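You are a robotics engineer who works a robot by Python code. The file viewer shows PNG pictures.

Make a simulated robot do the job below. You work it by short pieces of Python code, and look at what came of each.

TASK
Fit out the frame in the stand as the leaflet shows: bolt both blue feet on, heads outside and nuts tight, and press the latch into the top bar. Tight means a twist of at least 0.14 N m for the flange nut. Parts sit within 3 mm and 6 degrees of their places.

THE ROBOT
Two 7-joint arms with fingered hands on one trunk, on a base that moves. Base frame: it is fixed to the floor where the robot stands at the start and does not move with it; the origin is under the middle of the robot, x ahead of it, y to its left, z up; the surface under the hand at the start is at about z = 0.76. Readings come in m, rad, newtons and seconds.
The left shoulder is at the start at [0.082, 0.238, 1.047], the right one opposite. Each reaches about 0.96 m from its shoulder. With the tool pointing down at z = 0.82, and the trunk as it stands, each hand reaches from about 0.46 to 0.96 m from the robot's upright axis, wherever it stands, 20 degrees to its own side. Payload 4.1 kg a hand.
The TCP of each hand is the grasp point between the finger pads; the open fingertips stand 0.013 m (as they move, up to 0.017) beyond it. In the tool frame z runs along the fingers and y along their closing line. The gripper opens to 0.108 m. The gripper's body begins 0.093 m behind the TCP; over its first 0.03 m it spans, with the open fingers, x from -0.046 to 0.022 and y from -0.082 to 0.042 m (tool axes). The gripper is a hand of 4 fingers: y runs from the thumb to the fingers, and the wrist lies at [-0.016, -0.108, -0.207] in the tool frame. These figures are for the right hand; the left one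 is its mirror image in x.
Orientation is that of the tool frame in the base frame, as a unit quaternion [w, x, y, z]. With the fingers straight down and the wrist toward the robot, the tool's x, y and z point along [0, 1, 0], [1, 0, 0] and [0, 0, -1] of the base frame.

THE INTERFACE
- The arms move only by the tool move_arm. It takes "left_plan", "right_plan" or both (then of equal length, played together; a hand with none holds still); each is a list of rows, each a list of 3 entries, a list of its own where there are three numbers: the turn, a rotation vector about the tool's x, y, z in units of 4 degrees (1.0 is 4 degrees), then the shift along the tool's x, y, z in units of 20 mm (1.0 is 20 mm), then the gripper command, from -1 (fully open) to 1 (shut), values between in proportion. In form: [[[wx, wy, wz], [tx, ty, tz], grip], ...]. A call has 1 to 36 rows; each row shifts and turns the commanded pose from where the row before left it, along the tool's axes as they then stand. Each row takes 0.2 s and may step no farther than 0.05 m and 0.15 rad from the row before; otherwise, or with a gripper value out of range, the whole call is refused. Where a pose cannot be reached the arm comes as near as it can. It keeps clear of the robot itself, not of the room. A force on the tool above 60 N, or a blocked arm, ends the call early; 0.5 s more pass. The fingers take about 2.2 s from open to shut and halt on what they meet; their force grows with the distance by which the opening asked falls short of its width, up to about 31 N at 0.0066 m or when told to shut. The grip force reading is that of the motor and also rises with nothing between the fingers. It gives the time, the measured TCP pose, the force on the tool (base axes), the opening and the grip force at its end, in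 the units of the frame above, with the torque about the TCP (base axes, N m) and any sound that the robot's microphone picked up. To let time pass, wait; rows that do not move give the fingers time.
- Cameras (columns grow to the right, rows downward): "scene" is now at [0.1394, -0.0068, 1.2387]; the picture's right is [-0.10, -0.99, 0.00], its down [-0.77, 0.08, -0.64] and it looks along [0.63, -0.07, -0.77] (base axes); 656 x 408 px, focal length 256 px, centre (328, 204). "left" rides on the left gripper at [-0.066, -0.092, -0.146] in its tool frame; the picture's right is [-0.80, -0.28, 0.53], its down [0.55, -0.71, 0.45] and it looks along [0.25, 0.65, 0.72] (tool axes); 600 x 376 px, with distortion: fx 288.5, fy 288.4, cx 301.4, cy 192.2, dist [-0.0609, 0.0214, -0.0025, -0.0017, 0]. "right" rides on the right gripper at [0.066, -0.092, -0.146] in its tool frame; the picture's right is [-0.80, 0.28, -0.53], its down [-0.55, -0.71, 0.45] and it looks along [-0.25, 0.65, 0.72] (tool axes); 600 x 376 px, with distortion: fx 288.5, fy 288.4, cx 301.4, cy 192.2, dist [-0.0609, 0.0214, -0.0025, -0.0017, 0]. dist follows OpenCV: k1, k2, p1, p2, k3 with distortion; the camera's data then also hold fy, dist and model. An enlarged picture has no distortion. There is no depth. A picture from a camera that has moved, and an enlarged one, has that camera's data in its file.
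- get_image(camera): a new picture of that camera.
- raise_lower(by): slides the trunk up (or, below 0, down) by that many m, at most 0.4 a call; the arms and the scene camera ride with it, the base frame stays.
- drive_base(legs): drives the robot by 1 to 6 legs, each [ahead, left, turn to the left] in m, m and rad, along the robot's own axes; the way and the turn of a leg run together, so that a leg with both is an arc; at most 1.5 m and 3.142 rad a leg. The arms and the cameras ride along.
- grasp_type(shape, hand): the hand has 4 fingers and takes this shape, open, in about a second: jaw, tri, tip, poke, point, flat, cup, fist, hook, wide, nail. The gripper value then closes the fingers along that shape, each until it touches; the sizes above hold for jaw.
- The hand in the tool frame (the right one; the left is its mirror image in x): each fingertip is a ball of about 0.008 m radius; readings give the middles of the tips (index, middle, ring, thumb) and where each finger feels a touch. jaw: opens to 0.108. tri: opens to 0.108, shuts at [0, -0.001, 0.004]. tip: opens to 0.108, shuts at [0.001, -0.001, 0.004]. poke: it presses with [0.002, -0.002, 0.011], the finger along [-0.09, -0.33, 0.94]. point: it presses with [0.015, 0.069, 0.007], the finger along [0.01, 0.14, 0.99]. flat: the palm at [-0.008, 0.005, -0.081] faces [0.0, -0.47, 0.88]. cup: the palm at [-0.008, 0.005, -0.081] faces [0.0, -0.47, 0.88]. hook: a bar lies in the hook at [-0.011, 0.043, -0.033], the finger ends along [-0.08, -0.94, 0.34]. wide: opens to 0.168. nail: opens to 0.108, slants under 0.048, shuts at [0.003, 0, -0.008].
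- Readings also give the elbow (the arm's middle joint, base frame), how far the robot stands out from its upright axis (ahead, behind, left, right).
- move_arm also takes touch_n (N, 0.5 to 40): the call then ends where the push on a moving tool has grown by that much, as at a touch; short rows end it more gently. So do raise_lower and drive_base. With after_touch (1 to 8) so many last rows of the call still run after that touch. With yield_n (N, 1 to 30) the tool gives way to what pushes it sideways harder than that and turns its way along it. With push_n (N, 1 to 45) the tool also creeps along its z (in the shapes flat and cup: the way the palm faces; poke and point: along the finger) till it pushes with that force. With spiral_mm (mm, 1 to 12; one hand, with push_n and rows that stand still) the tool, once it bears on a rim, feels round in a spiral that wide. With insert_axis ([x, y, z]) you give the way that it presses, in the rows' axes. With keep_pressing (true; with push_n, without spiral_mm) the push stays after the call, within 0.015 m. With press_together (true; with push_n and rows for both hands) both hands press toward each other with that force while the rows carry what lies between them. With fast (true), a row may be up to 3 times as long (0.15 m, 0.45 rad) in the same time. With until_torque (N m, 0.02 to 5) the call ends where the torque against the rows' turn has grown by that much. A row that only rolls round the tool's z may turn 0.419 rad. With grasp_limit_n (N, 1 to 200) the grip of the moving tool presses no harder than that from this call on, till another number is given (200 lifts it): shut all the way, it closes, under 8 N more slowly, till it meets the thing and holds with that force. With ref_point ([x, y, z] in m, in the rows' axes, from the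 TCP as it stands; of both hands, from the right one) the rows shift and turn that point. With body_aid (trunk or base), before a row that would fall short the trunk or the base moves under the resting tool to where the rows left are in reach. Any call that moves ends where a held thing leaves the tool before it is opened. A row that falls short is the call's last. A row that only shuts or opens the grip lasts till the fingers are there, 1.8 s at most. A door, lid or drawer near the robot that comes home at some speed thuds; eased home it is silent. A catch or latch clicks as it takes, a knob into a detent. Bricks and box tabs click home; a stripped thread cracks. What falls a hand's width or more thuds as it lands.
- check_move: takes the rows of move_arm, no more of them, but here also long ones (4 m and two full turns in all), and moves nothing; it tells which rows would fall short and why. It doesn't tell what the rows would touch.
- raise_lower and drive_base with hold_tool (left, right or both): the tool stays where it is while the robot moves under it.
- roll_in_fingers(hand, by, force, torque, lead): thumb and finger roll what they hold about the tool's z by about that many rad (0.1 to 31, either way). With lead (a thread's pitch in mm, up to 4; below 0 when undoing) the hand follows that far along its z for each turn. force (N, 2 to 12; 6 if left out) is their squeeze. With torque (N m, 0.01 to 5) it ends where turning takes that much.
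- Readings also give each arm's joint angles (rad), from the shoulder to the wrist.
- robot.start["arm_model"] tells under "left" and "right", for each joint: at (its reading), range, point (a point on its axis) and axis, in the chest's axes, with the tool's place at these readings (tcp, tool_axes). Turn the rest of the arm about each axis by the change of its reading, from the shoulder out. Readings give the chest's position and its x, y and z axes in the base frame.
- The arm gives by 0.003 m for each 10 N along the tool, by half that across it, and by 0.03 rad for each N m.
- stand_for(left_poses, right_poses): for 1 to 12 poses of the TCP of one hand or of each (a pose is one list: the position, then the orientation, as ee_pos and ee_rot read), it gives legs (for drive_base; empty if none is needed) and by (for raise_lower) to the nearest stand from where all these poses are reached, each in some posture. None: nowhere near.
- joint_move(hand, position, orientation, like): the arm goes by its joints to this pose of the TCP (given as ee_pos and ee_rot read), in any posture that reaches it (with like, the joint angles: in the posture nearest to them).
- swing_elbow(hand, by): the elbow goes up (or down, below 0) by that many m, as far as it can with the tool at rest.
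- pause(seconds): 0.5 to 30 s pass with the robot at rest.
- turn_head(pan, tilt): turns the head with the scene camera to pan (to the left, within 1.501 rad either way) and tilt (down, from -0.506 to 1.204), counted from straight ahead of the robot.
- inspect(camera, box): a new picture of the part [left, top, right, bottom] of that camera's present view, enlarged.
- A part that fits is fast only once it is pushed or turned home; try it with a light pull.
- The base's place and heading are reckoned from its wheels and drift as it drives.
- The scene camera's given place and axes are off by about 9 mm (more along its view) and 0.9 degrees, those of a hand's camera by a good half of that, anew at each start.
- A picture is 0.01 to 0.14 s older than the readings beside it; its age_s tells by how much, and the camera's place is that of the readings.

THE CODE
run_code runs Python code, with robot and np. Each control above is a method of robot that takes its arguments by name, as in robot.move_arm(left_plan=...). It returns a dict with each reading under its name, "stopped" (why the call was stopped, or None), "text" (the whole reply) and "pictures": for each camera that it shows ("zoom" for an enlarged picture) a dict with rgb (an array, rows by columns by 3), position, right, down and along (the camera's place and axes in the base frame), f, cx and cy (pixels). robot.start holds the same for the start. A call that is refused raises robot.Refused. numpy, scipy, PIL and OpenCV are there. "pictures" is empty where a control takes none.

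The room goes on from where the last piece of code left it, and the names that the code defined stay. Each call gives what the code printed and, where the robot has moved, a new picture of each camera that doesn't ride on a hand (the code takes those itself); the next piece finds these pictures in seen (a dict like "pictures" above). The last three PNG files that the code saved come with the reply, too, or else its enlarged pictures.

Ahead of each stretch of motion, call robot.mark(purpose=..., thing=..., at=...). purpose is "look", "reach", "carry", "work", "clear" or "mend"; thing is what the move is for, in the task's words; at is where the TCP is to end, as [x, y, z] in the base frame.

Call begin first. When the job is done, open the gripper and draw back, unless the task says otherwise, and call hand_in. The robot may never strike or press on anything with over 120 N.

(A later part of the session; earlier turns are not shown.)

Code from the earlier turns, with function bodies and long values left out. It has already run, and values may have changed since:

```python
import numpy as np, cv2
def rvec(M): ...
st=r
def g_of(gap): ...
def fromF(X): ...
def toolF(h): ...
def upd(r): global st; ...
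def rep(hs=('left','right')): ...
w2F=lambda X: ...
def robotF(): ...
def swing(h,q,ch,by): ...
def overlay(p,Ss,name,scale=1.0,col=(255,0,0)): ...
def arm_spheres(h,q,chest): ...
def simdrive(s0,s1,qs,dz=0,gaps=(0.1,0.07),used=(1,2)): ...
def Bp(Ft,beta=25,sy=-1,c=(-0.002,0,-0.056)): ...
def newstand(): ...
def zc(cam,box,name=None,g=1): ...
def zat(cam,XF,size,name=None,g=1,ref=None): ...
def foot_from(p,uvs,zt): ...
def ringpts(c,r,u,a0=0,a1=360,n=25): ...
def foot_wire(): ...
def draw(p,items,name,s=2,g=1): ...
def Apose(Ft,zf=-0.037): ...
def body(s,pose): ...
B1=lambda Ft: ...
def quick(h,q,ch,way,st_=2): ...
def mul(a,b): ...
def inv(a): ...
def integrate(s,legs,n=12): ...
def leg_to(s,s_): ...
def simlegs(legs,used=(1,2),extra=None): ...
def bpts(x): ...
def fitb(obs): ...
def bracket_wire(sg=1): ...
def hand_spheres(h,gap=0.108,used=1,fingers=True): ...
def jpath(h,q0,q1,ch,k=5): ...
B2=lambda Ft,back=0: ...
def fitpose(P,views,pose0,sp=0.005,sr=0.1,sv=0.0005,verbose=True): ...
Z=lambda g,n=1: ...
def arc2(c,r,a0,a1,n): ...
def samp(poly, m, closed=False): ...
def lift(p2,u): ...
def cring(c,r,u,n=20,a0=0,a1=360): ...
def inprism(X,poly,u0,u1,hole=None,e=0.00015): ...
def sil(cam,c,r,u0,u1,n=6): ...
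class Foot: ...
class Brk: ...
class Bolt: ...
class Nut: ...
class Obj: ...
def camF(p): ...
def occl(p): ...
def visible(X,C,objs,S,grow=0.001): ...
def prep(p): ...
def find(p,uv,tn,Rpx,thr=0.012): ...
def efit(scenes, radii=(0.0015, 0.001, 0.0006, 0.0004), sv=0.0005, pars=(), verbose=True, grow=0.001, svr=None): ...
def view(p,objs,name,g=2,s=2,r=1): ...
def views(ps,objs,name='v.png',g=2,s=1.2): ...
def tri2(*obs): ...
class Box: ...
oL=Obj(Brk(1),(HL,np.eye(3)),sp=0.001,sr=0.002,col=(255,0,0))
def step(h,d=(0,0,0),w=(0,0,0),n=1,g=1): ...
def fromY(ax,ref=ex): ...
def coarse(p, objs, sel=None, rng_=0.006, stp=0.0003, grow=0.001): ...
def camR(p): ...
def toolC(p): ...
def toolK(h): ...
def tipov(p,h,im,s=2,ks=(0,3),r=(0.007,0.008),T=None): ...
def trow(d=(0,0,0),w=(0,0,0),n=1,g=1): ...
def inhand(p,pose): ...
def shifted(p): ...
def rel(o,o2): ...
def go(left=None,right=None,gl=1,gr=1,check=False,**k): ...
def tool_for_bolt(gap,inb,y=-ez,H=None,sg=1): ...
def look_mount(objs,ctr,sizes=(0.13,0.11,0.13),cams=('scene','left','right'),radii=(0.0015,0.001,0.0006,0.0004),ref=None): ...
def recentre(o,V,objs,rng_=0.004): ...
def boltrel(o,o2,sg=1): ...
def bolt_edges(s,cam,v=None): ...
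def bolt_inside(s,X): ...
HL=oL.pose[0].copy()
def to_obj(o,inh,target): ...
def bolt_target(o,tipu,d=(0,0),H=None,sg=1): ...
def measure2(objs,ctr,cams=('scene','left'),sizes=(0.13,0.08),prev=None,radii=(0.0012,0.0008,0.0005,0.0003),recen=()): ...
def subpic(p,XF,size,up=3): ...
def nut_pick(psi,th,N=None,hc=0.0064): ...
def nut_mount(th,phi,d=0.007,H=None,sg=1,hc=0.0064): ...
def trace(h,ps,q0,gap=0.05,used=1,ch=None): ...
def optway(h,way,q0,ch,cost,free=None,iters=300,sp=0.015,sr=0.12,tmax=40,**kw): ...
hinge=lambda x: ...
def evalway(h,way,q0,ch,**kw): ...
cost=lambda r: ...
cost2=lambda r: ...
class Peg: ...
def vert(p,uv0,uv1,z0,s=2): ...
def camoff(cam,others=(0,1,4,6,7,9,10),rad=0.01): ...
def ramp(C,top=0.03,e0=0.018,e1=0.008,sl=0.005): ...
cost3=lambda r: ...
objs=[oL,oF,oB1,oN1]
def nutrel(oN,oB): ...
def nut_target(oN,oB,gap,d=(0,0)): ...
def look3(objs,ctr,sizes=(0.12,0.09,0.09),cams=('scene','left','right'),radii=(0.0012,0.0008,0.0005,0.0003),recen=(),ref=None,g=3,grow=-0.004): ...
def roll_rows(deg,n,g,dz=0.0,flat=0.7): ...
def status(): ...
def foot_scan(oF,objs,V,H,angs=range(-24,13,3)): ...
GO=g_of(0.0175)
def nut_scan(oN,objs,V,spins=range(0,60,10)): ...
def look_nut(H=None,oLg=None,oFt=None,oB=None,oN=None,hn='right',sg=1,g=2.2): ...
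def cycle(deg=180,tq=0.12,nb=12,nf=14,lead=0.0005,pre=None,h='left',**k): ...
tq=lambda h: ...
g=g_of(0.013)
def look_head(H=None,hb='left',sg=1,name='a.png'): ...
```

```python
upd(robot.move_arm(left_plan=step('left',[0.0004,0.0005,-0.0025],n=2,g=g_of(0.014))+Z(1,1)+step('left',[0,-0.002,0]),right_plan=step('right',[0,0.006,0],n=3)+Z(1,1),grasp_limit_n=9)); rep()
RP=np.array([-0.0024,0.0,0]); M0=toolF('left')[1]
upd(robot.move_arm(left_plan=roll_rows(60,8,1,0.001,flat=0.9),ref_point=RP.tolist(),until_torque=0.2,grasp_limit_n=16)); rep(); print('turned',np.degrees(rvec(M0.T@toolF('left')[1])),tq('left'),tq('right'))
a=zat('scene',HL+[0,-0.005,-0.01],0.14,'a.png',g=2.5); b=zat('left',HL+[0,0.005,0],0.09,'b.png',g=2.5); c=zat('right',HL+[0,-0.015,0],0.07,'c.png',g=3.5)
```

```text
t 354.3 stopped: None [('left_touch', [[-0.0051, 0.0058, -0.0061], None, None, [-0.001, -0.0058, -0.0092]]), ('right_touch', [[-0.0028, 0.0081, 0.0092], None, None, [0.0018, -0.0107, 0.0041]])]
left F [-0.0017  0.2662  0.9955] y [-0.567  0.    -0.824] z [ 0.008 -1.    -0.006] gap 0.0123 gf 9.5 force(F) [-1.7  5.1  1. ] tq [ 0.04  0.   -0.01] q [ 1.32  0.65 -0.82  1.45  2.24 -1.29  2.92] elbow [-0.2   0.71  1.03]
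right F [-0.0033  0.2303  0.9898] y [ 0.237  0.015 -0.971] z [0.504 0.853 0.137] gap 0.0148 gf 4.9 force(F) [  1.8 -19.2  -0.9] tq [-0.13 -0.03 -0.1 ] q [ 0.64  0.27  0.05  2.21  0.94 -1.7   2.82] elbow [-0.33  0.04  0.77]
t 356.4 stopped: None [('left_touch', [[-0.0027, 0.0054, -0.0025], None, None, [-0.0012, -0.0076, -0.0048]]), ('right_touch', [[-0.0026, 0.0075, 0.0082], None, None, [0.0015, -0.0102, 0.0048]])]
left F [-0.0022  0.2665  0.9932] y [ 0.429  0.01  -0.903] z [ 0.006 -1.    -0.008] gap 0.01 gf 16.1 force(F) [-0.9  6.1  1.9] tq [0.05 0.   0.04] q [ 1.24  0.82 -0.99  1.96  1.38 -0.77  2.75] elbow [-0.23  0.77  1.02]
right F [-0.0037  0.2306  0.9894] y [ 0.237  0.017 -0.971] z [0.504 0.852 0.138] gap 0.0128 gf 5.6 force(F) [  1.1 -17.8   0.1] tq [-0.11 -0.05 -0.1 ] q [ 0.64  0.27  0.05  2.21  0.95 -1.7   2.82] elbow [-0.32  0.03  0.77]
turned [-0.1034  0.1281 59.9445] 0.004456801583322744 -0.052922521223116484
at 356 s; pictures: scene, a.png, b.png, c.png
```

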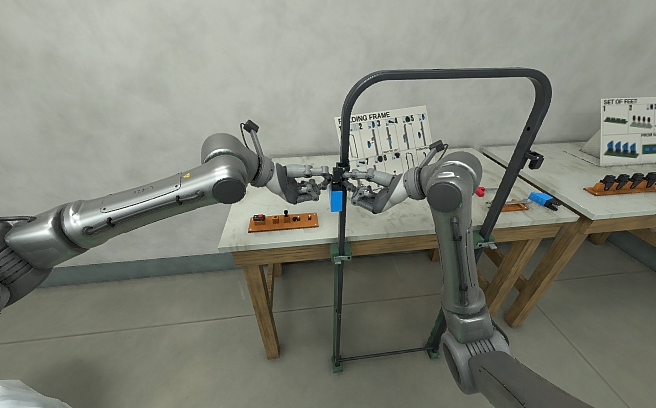

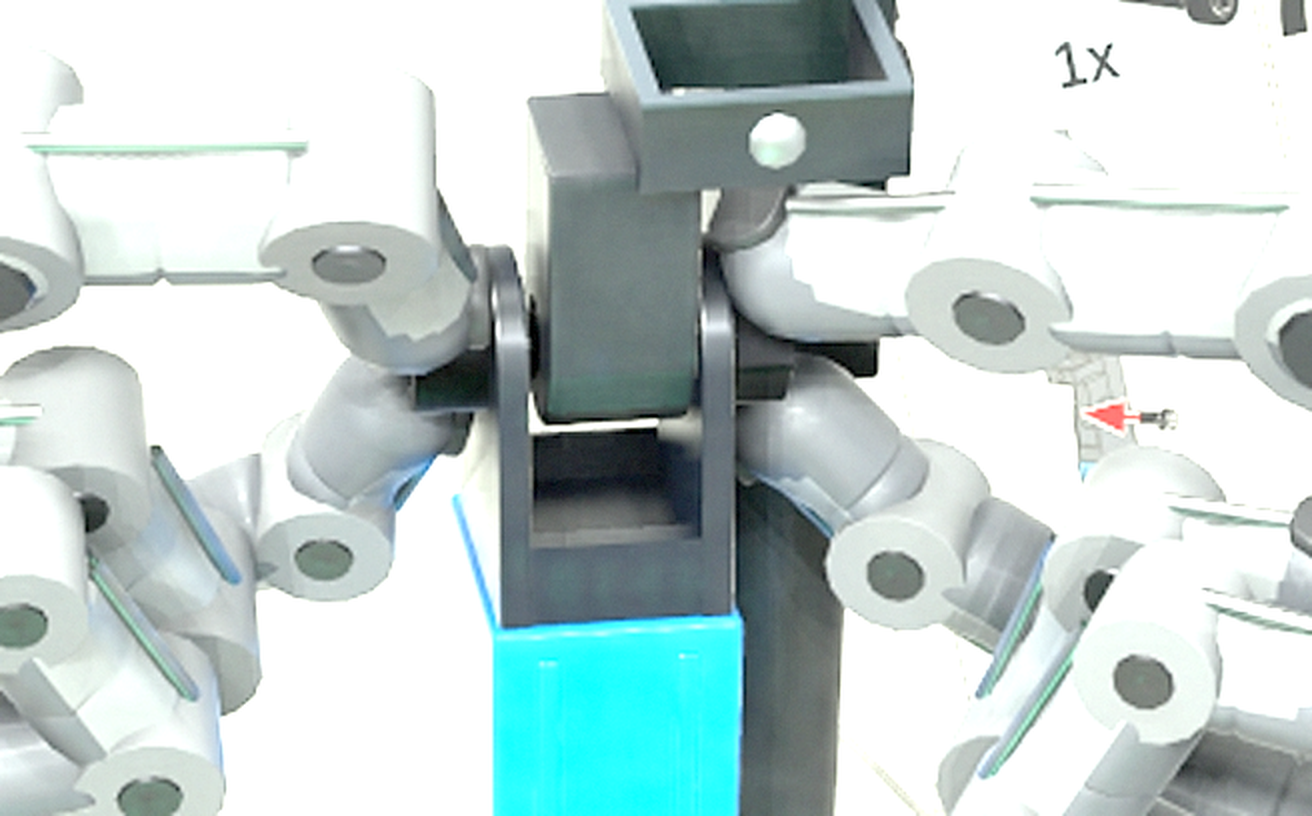

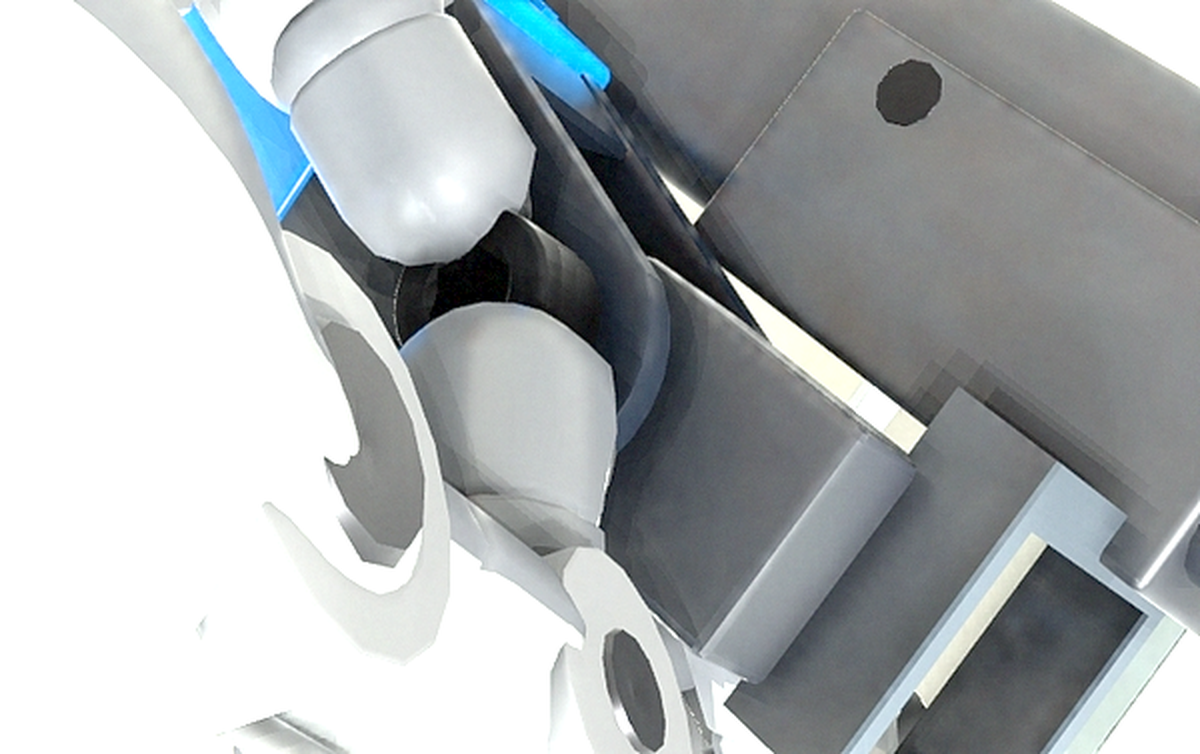

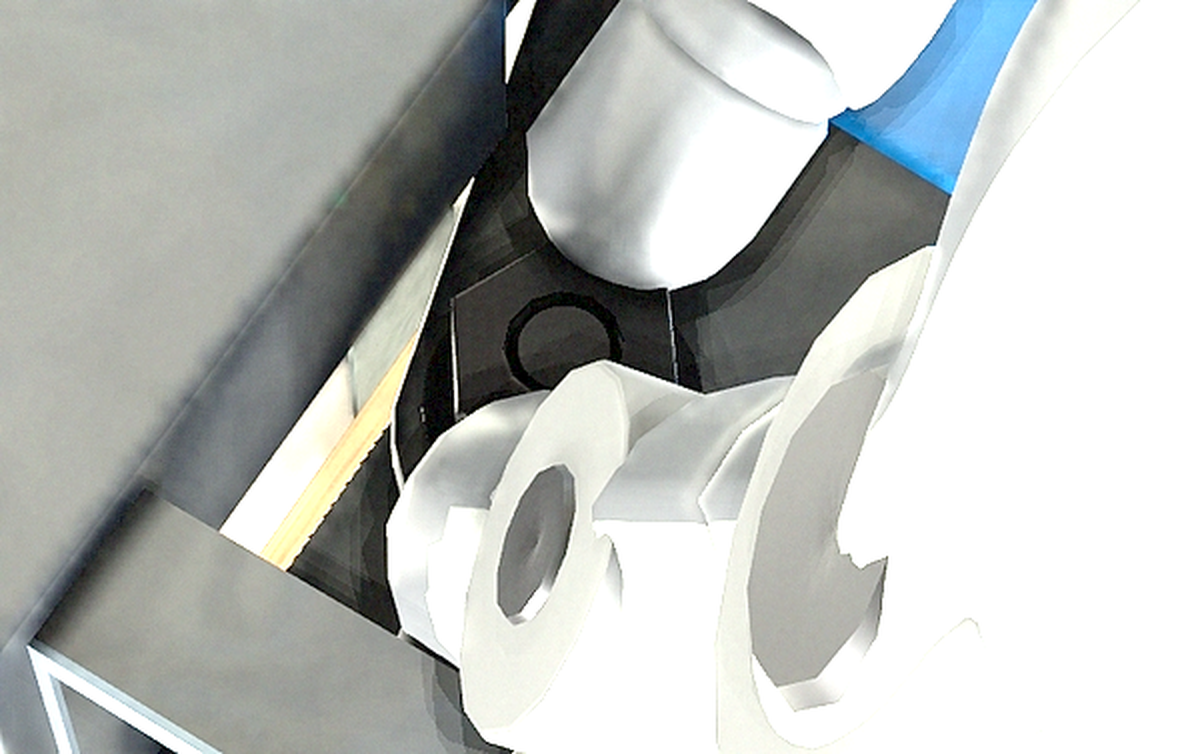

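```python
M0=toolF('left')[1]
upd(robot.move_arm(left_plan=roll_rows(120,16,1,0.0005,flat=0.9),ref_point=RP.tolist(),until_torque=0.18,grasp_limit_n=20)); rep(); print('turned',np.degrees(rvec(M0.T@toolF('left')[1])),tq('left'),tq('right'))
a=zat('scene',HL+[0,-0.005,-0.01],0.14,'a.png',g=2.5); b=zat('left',HL+[0,0.005,0],0.09,'b.png',g=2.5); c=zat('right',HL+[0,-0.015,0],0.07,'c.png',g=3.5)
```

```text
t 360.0 stopped: None [('left_touch', [[-0.0058, 0.0068, -0.0012], None, None, [-0.0052, -0.0064, -0.0024]]), ('right_touch', [[-0.0016, 0.0082, 0.0091], None, None, [-0.0008, -0.0111, 0.0072]])]
left F [0.0046 0.2659 0.9928] y [0.568 0.004 0.823] z [ 0.011 -1.    -0.002] gap 0.0076 gf 19.7 force(F) [ 4.1  4.8 -0.4] tq [-0.03  0.08 -0.02] q [ 0.67  0.29 -0.58  1.5  -0.3   0.42  1.79] elbow [-0.31  0.65  0.78]
right F [-0.0047  0.2313  0.9917] y [ 0.239  0.018 -0.971] z [0.5   0.855 0.139] gap 0.0128 gf 5.2 force(F) [ -1.6 -19.2  -0.8] tq [-0.01 -0.08 -0.08] q [ 0.64  0.27  0.05  2.22  0.95 -1.7   2.82] elbow [-0.33  0.03  0.77]
turned [ -0.2962  -0.3981 119.9827] 0.08356103452961924 -0.07561024013542056
at 360 s; pictures: scene, a.png, b.png, c.png
```

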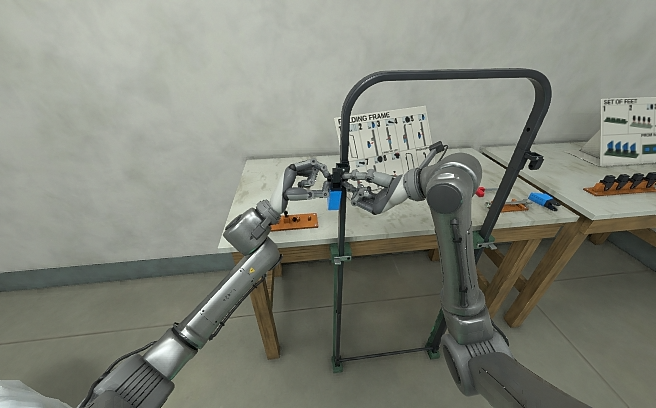

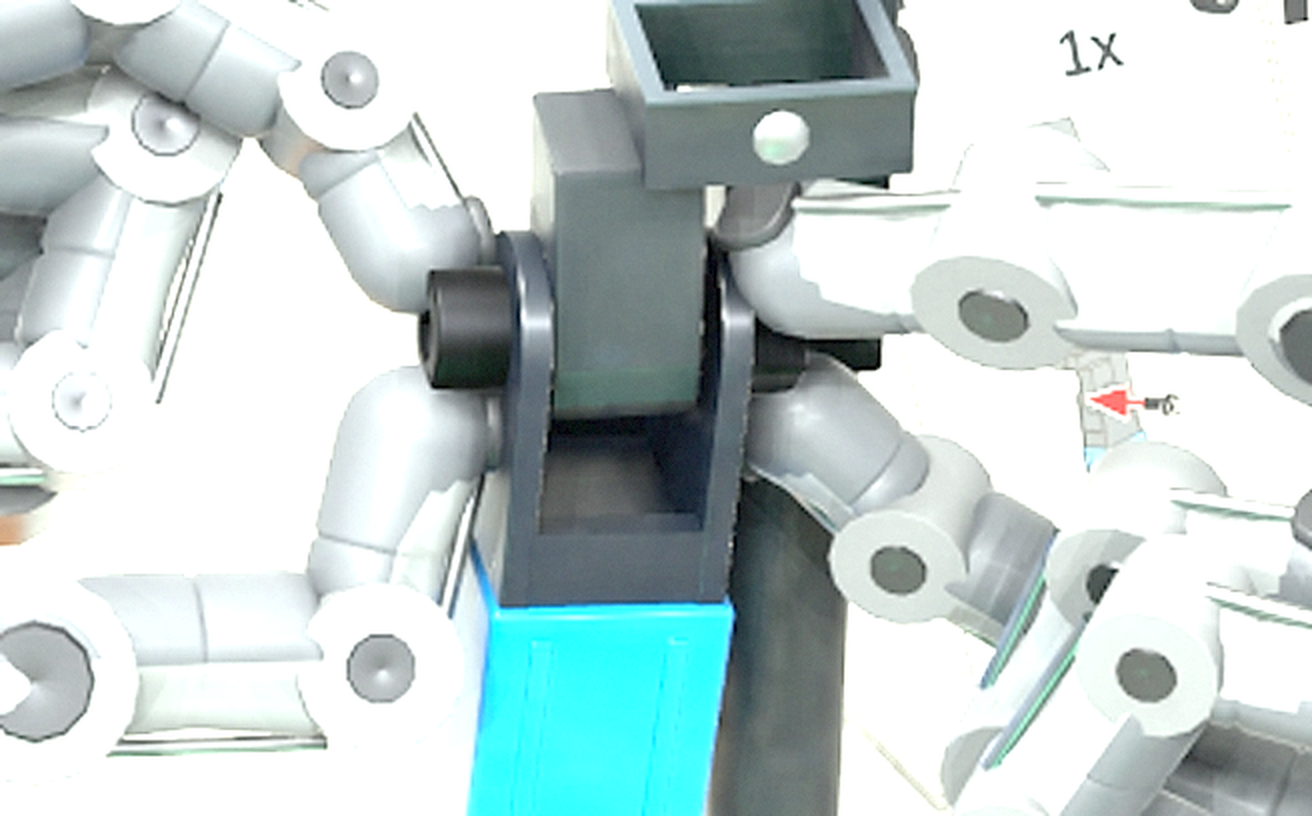

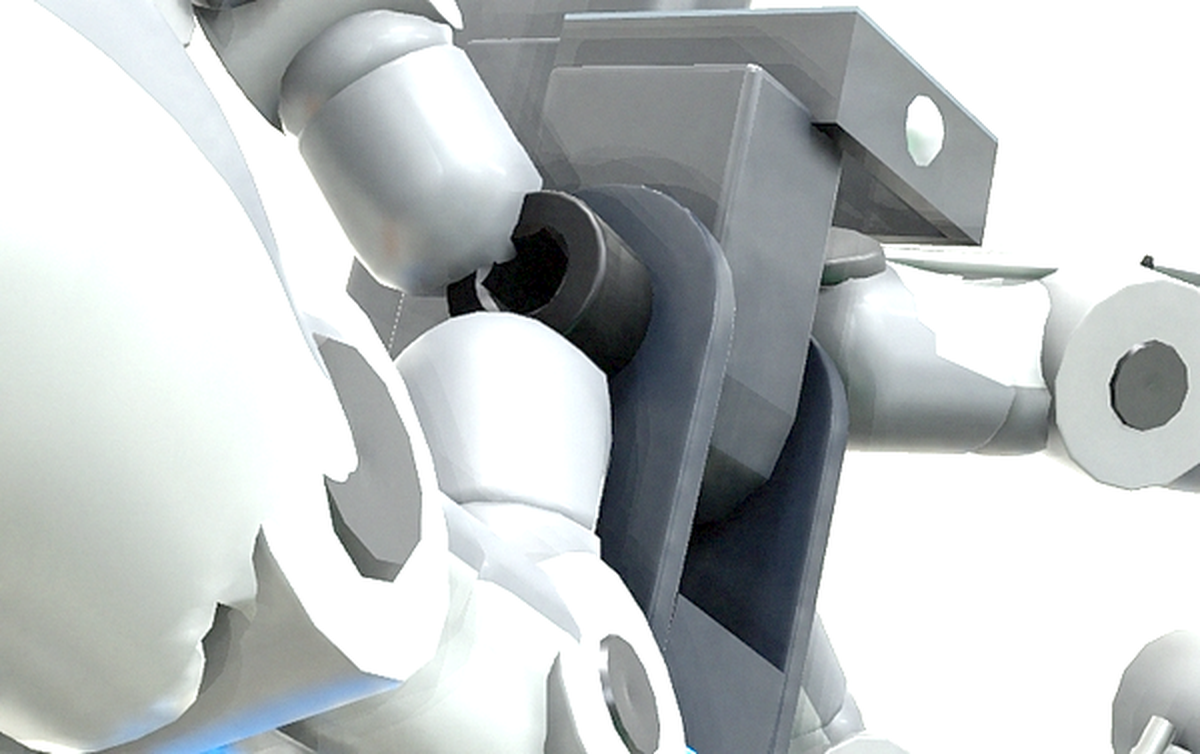

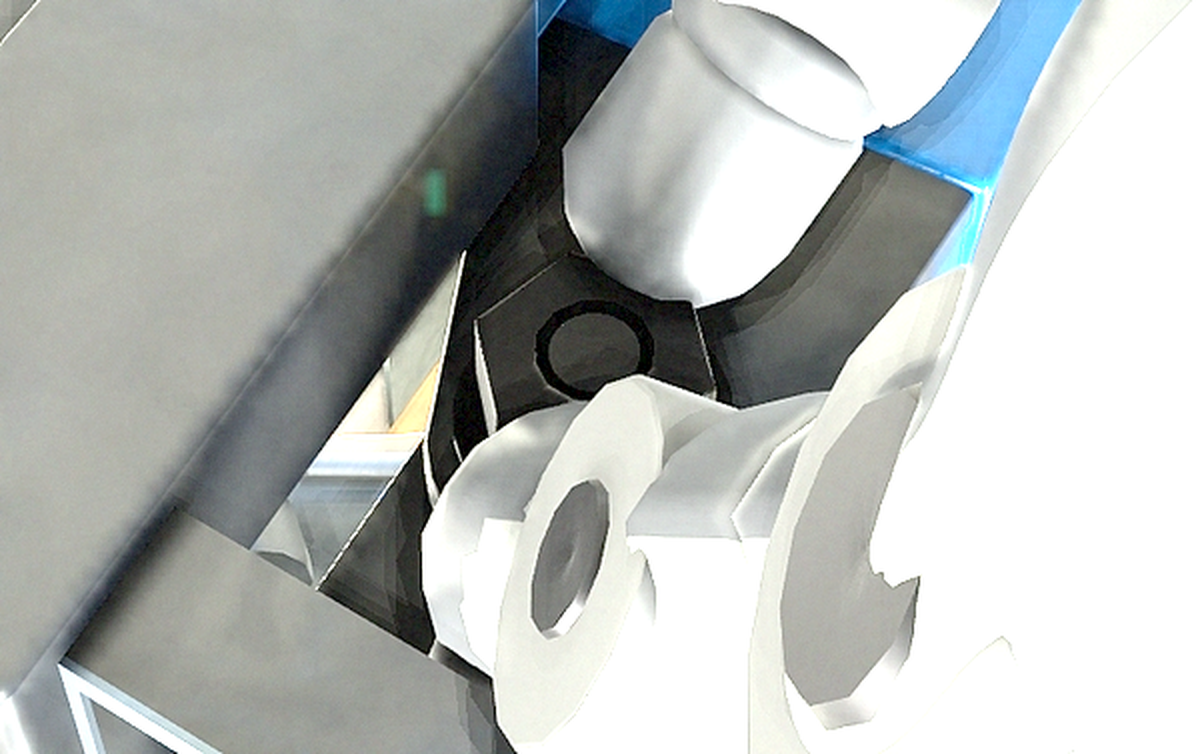

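```python
upd(robot.move_arm(left_plan=Z(GO,1)+step('left',[-0.002,0.012,0],n=2,g=GO)+roll_rows(-72,7,GO,-0.016),ref_point=RP.tolist()))
upd(robot.grasp_type(shape='tip',hand='left')); rep()
V,ih=look_head(); print(st['left_fingertips'])
b=zat('left',HL+[0,0.012,0],0.06,'b.png',g=3.5); c=zat('right',HL+[0,-0.018,0],0.05,'c.png',g=3.5)
```

```text
Traceback (most recent call last):
  File "code143", line 1, in <module>
    upd(robot.move_arm(left_plan=Z(GO,1)+step('left',[-0.002,0.012,0],n=2,g=GO)+roll_rows(-72,7,GO,-0.016),ref_point=RP.tolist()))
        ~~~~~~~~~~~~~~^^^^^^^^^^^^^^^^^^^^^^^^^^^^^^^^^^^^^^^^^^^^^^^^^^^^^^^^^^^^^^^^^^^^^^^^^^^^^^^^^^^^^^^^^^^^^^^^^^^^^^^^^^^
Refused: row 5 steps farther than a row can; nothing moved
at 360 s; pictures: scene
```

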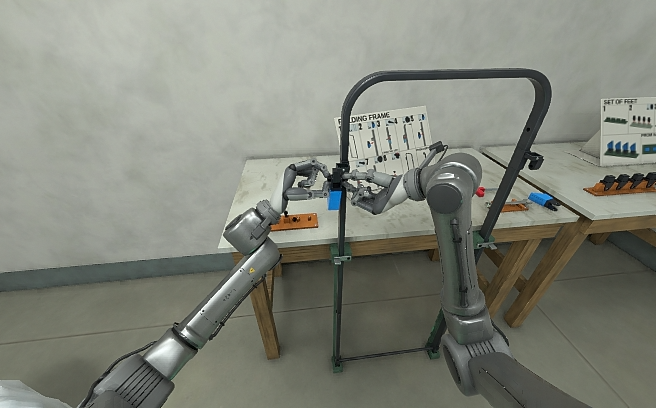

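```python
upd(robot.move_arm(left_plan=Z(GO,1)+step('left',[0,0.008,0],n=1,g=GO)+roll_rows(-72,10,GO,-0.02,flat=0.8),ref_point=RP.tolist()))
upd(robot.grasp_type(shape='tip',hand='left')); rep()
V,ih=look_head(); print(st['left_fingertips'])
b=zat('left',HL+[0,0.012,0],0.06,'b.png',g=3.5); c=zat('right',HL+[0,-0.018,0],0.05,'c.png',g=3.5)
```

```text
t 365.1 stopped: None [('right_touch', [[-0.0015, 0.0078, 0.0087], None, None, [0.0012, -0.0108, 0.0054]])]
left F [-0.0008  0.2917  0.9934] y [ 0.96   0.004 -0.279] z [ 0.004 -1.    -0.002] gap 0.1015 gf 0.1 force(F) [-0.2  0.   0.1] tq [ 0.02 -0.   -0.02] q [ 0.92  0.77 -0.95  2.01  0.42 -0.5   2.6 ] elbow [-0.27  0.78  0.91]
right F [-0.0048  0.2316  0.9915] y [ 0.236  0.016 -0.972] z [0.501 0.855 0.136] gap 0.0128 gf 5.1 force(F) [ -0.7 -17.4  -1.4] tq [-0.09  0.02 -0.03] q [ 0.64  0.27  0.05  2.21  0.94 -1.7   2.82] elbow [-0.33  0.04  0.77]
foot (array([-0.68,  0.54,  0.08]), array([ 2.03, -1.56,  0.29])) head [ 0.05 12.92  0.66] in hand [-4.  -1.3 24.8]
[[0.0003, 0.0608, 0.0034], [0.0085, -0.0039, -0.0507], [0.0266, -0.0068, -0.0601], [0.0065, -0.0603, 0.0023]]
at 374 s; pictures: scene, a.png, b.png, c.png
```

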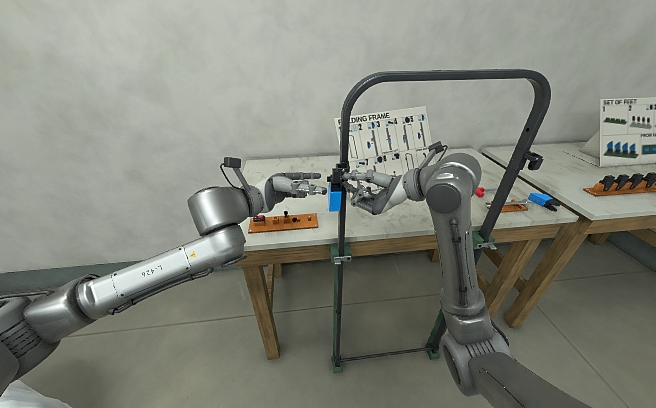

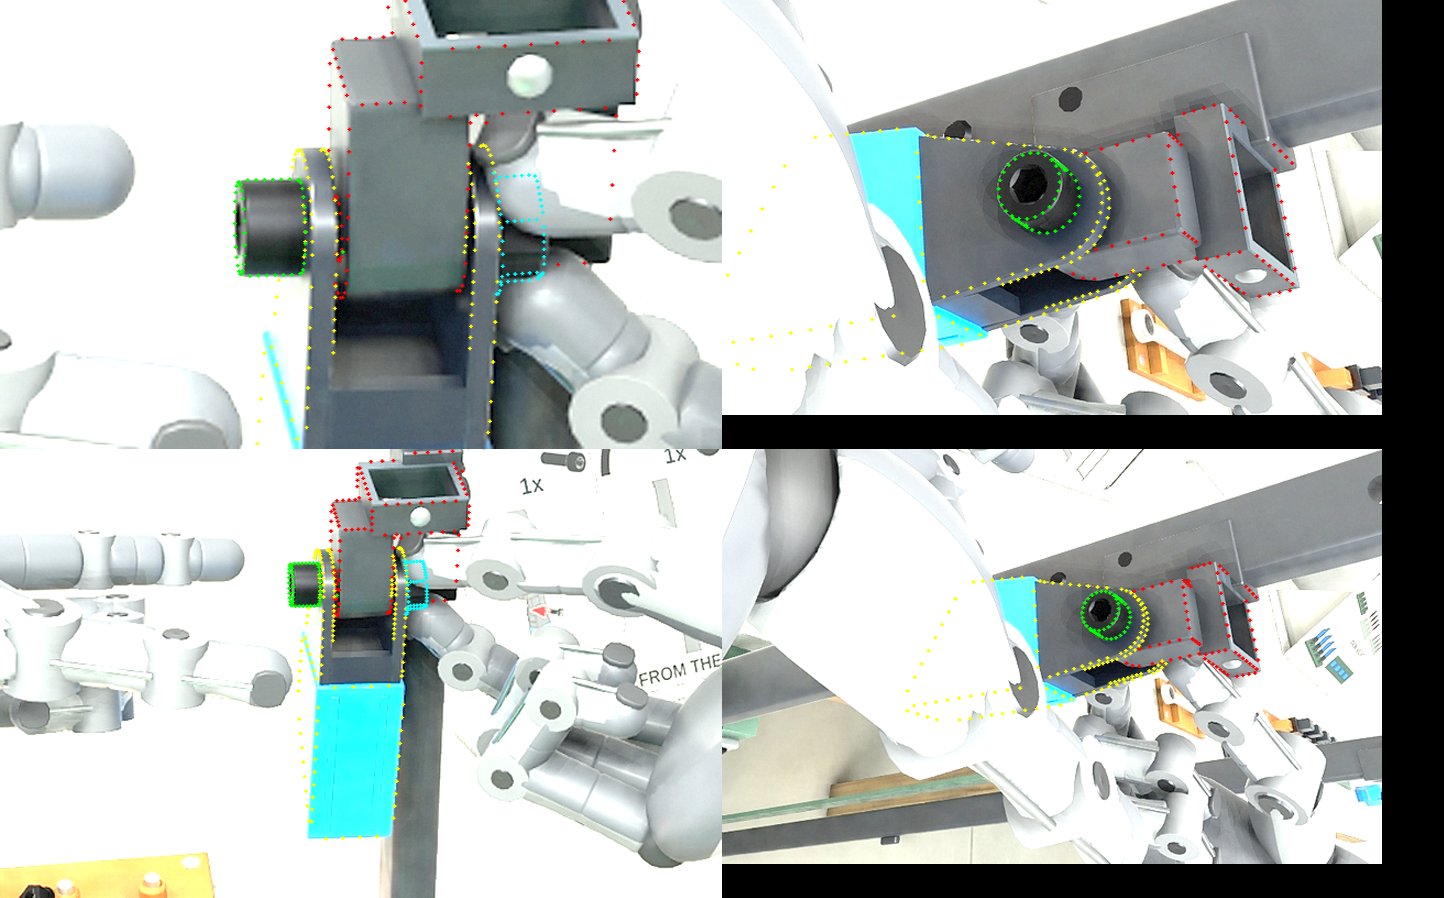

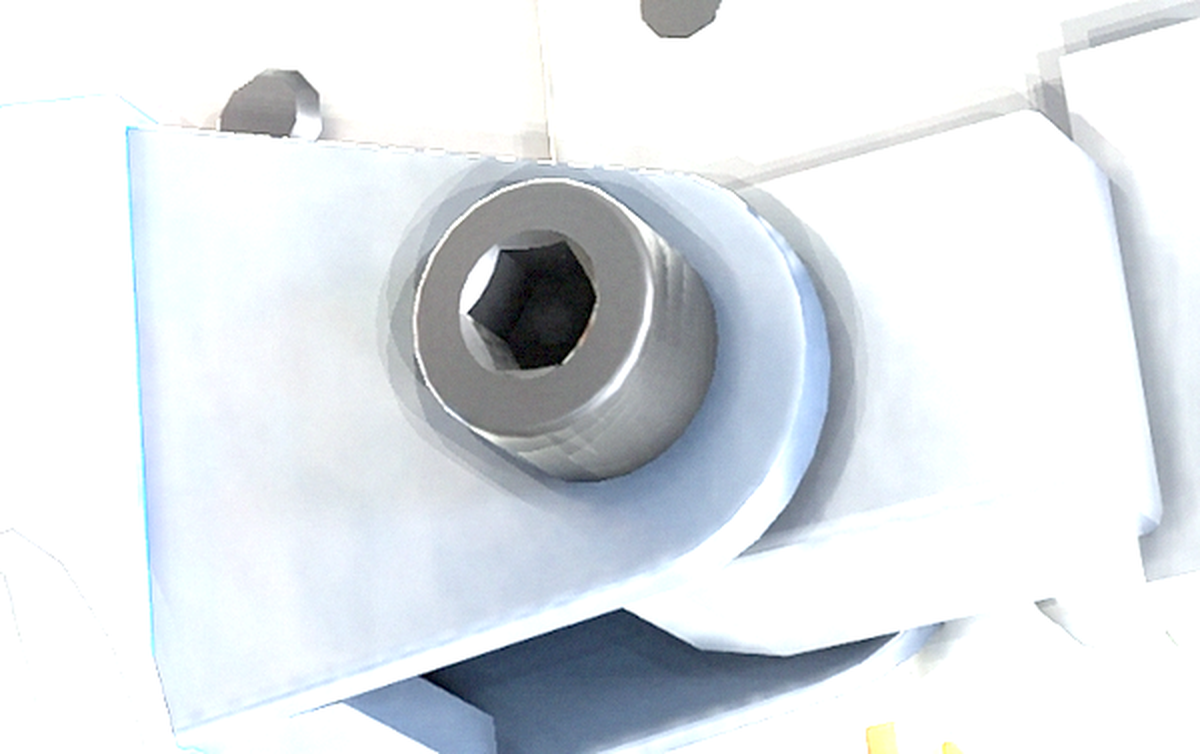

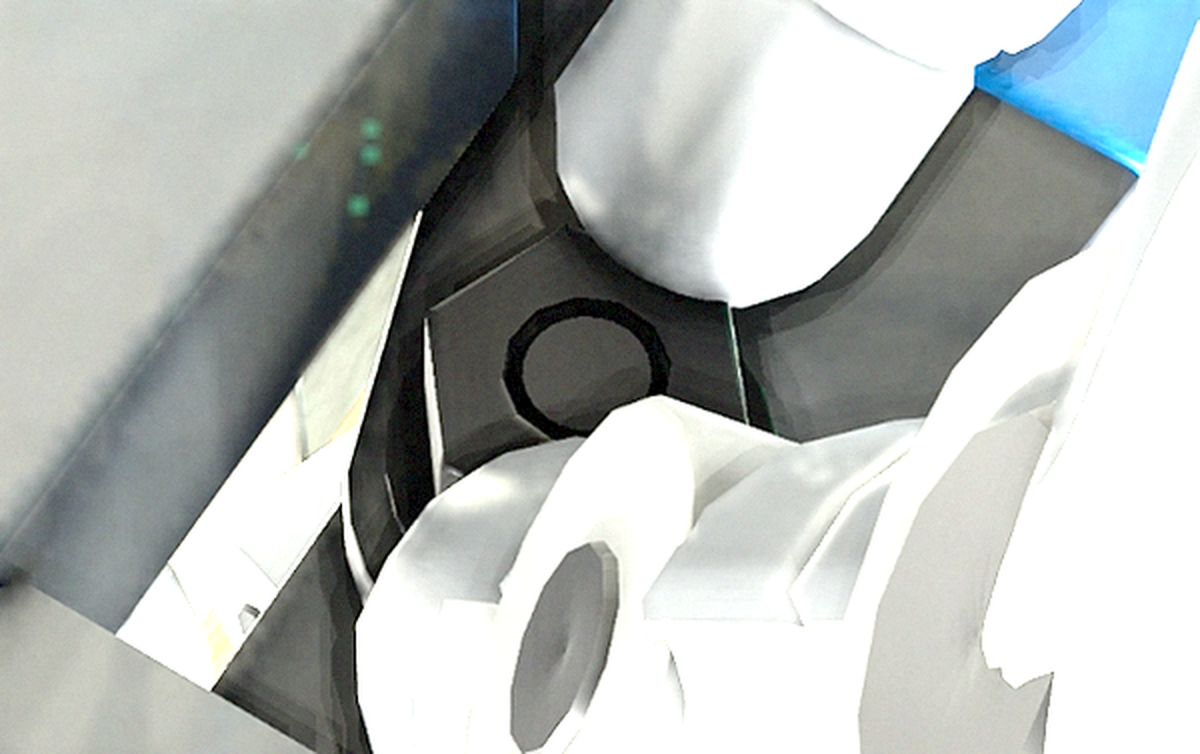

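```python
g=g_of(0.018); d=ih-np.array([-0.0009,-0.0006,0.0112])
upd(robot.move_arm(left_plan=trow([d[0],d[1],0.002],n=6,g=g)+trow([0,0,d[2]-0.002],n=4,g=g),touch_n=3)); rep()
V,ih=look_head(); print(st['left_fingertips'])
a=zat('scene',HL+[0,0.005,0],0.09,'c.png',g=2); b=zat('left',HL+[0,0.012,0],0.07,'b.png',g=2)
```

```text
t 380.3 stopped: None [('right_touch', [[-0.0024, 0.0085, 0.0097], None, None, [-0.0003, -0.0114, 0.0064]])]
left F [0.0006 0.2783 0.9962] y [ 0.96   0.006 -0.281] z [ 0.006 -1.    -0.002] gap 0.0183 gf 0.1 force(F) [-0.6 -0.9  0.9] tq [ 0.01 -0.02  0.  ] q [ 0.94  0.74 -0.95  2.    0.41 -0.52  2.6 ] elbow [-0.27  0.78  0.92]
right F [-0.0048  0.2316  0.9915] y [ 0.236  0.016 -0.972] z [0.501 0.855 0.136] gap 0.0128 gf 5.1 force(F) [ -1.7 -17.4  -0.5] tq [-0.09  0.   -0.09] q [ 0.64  0.27  0.05  2.21  0.94 -1.7   2.82] elbow [-0.33  0.04  0.77]
foot (array([ 0.42,  0.15, -1.49]), array([  0.64, -18.6 ,  -0.13])) head [ 1.08 11.96  0.12] in hand [ 0.3  0.2 12.8]
[[-0.0004, 0.016, 0.0035], [0.0101, -0.004, -0.0503], [0.028, -0.0078, -0.0597], [-0.0006, -0.0173, 0.0034]]
at 380 s; pictures: scene, a.png, c.png, b.png
```

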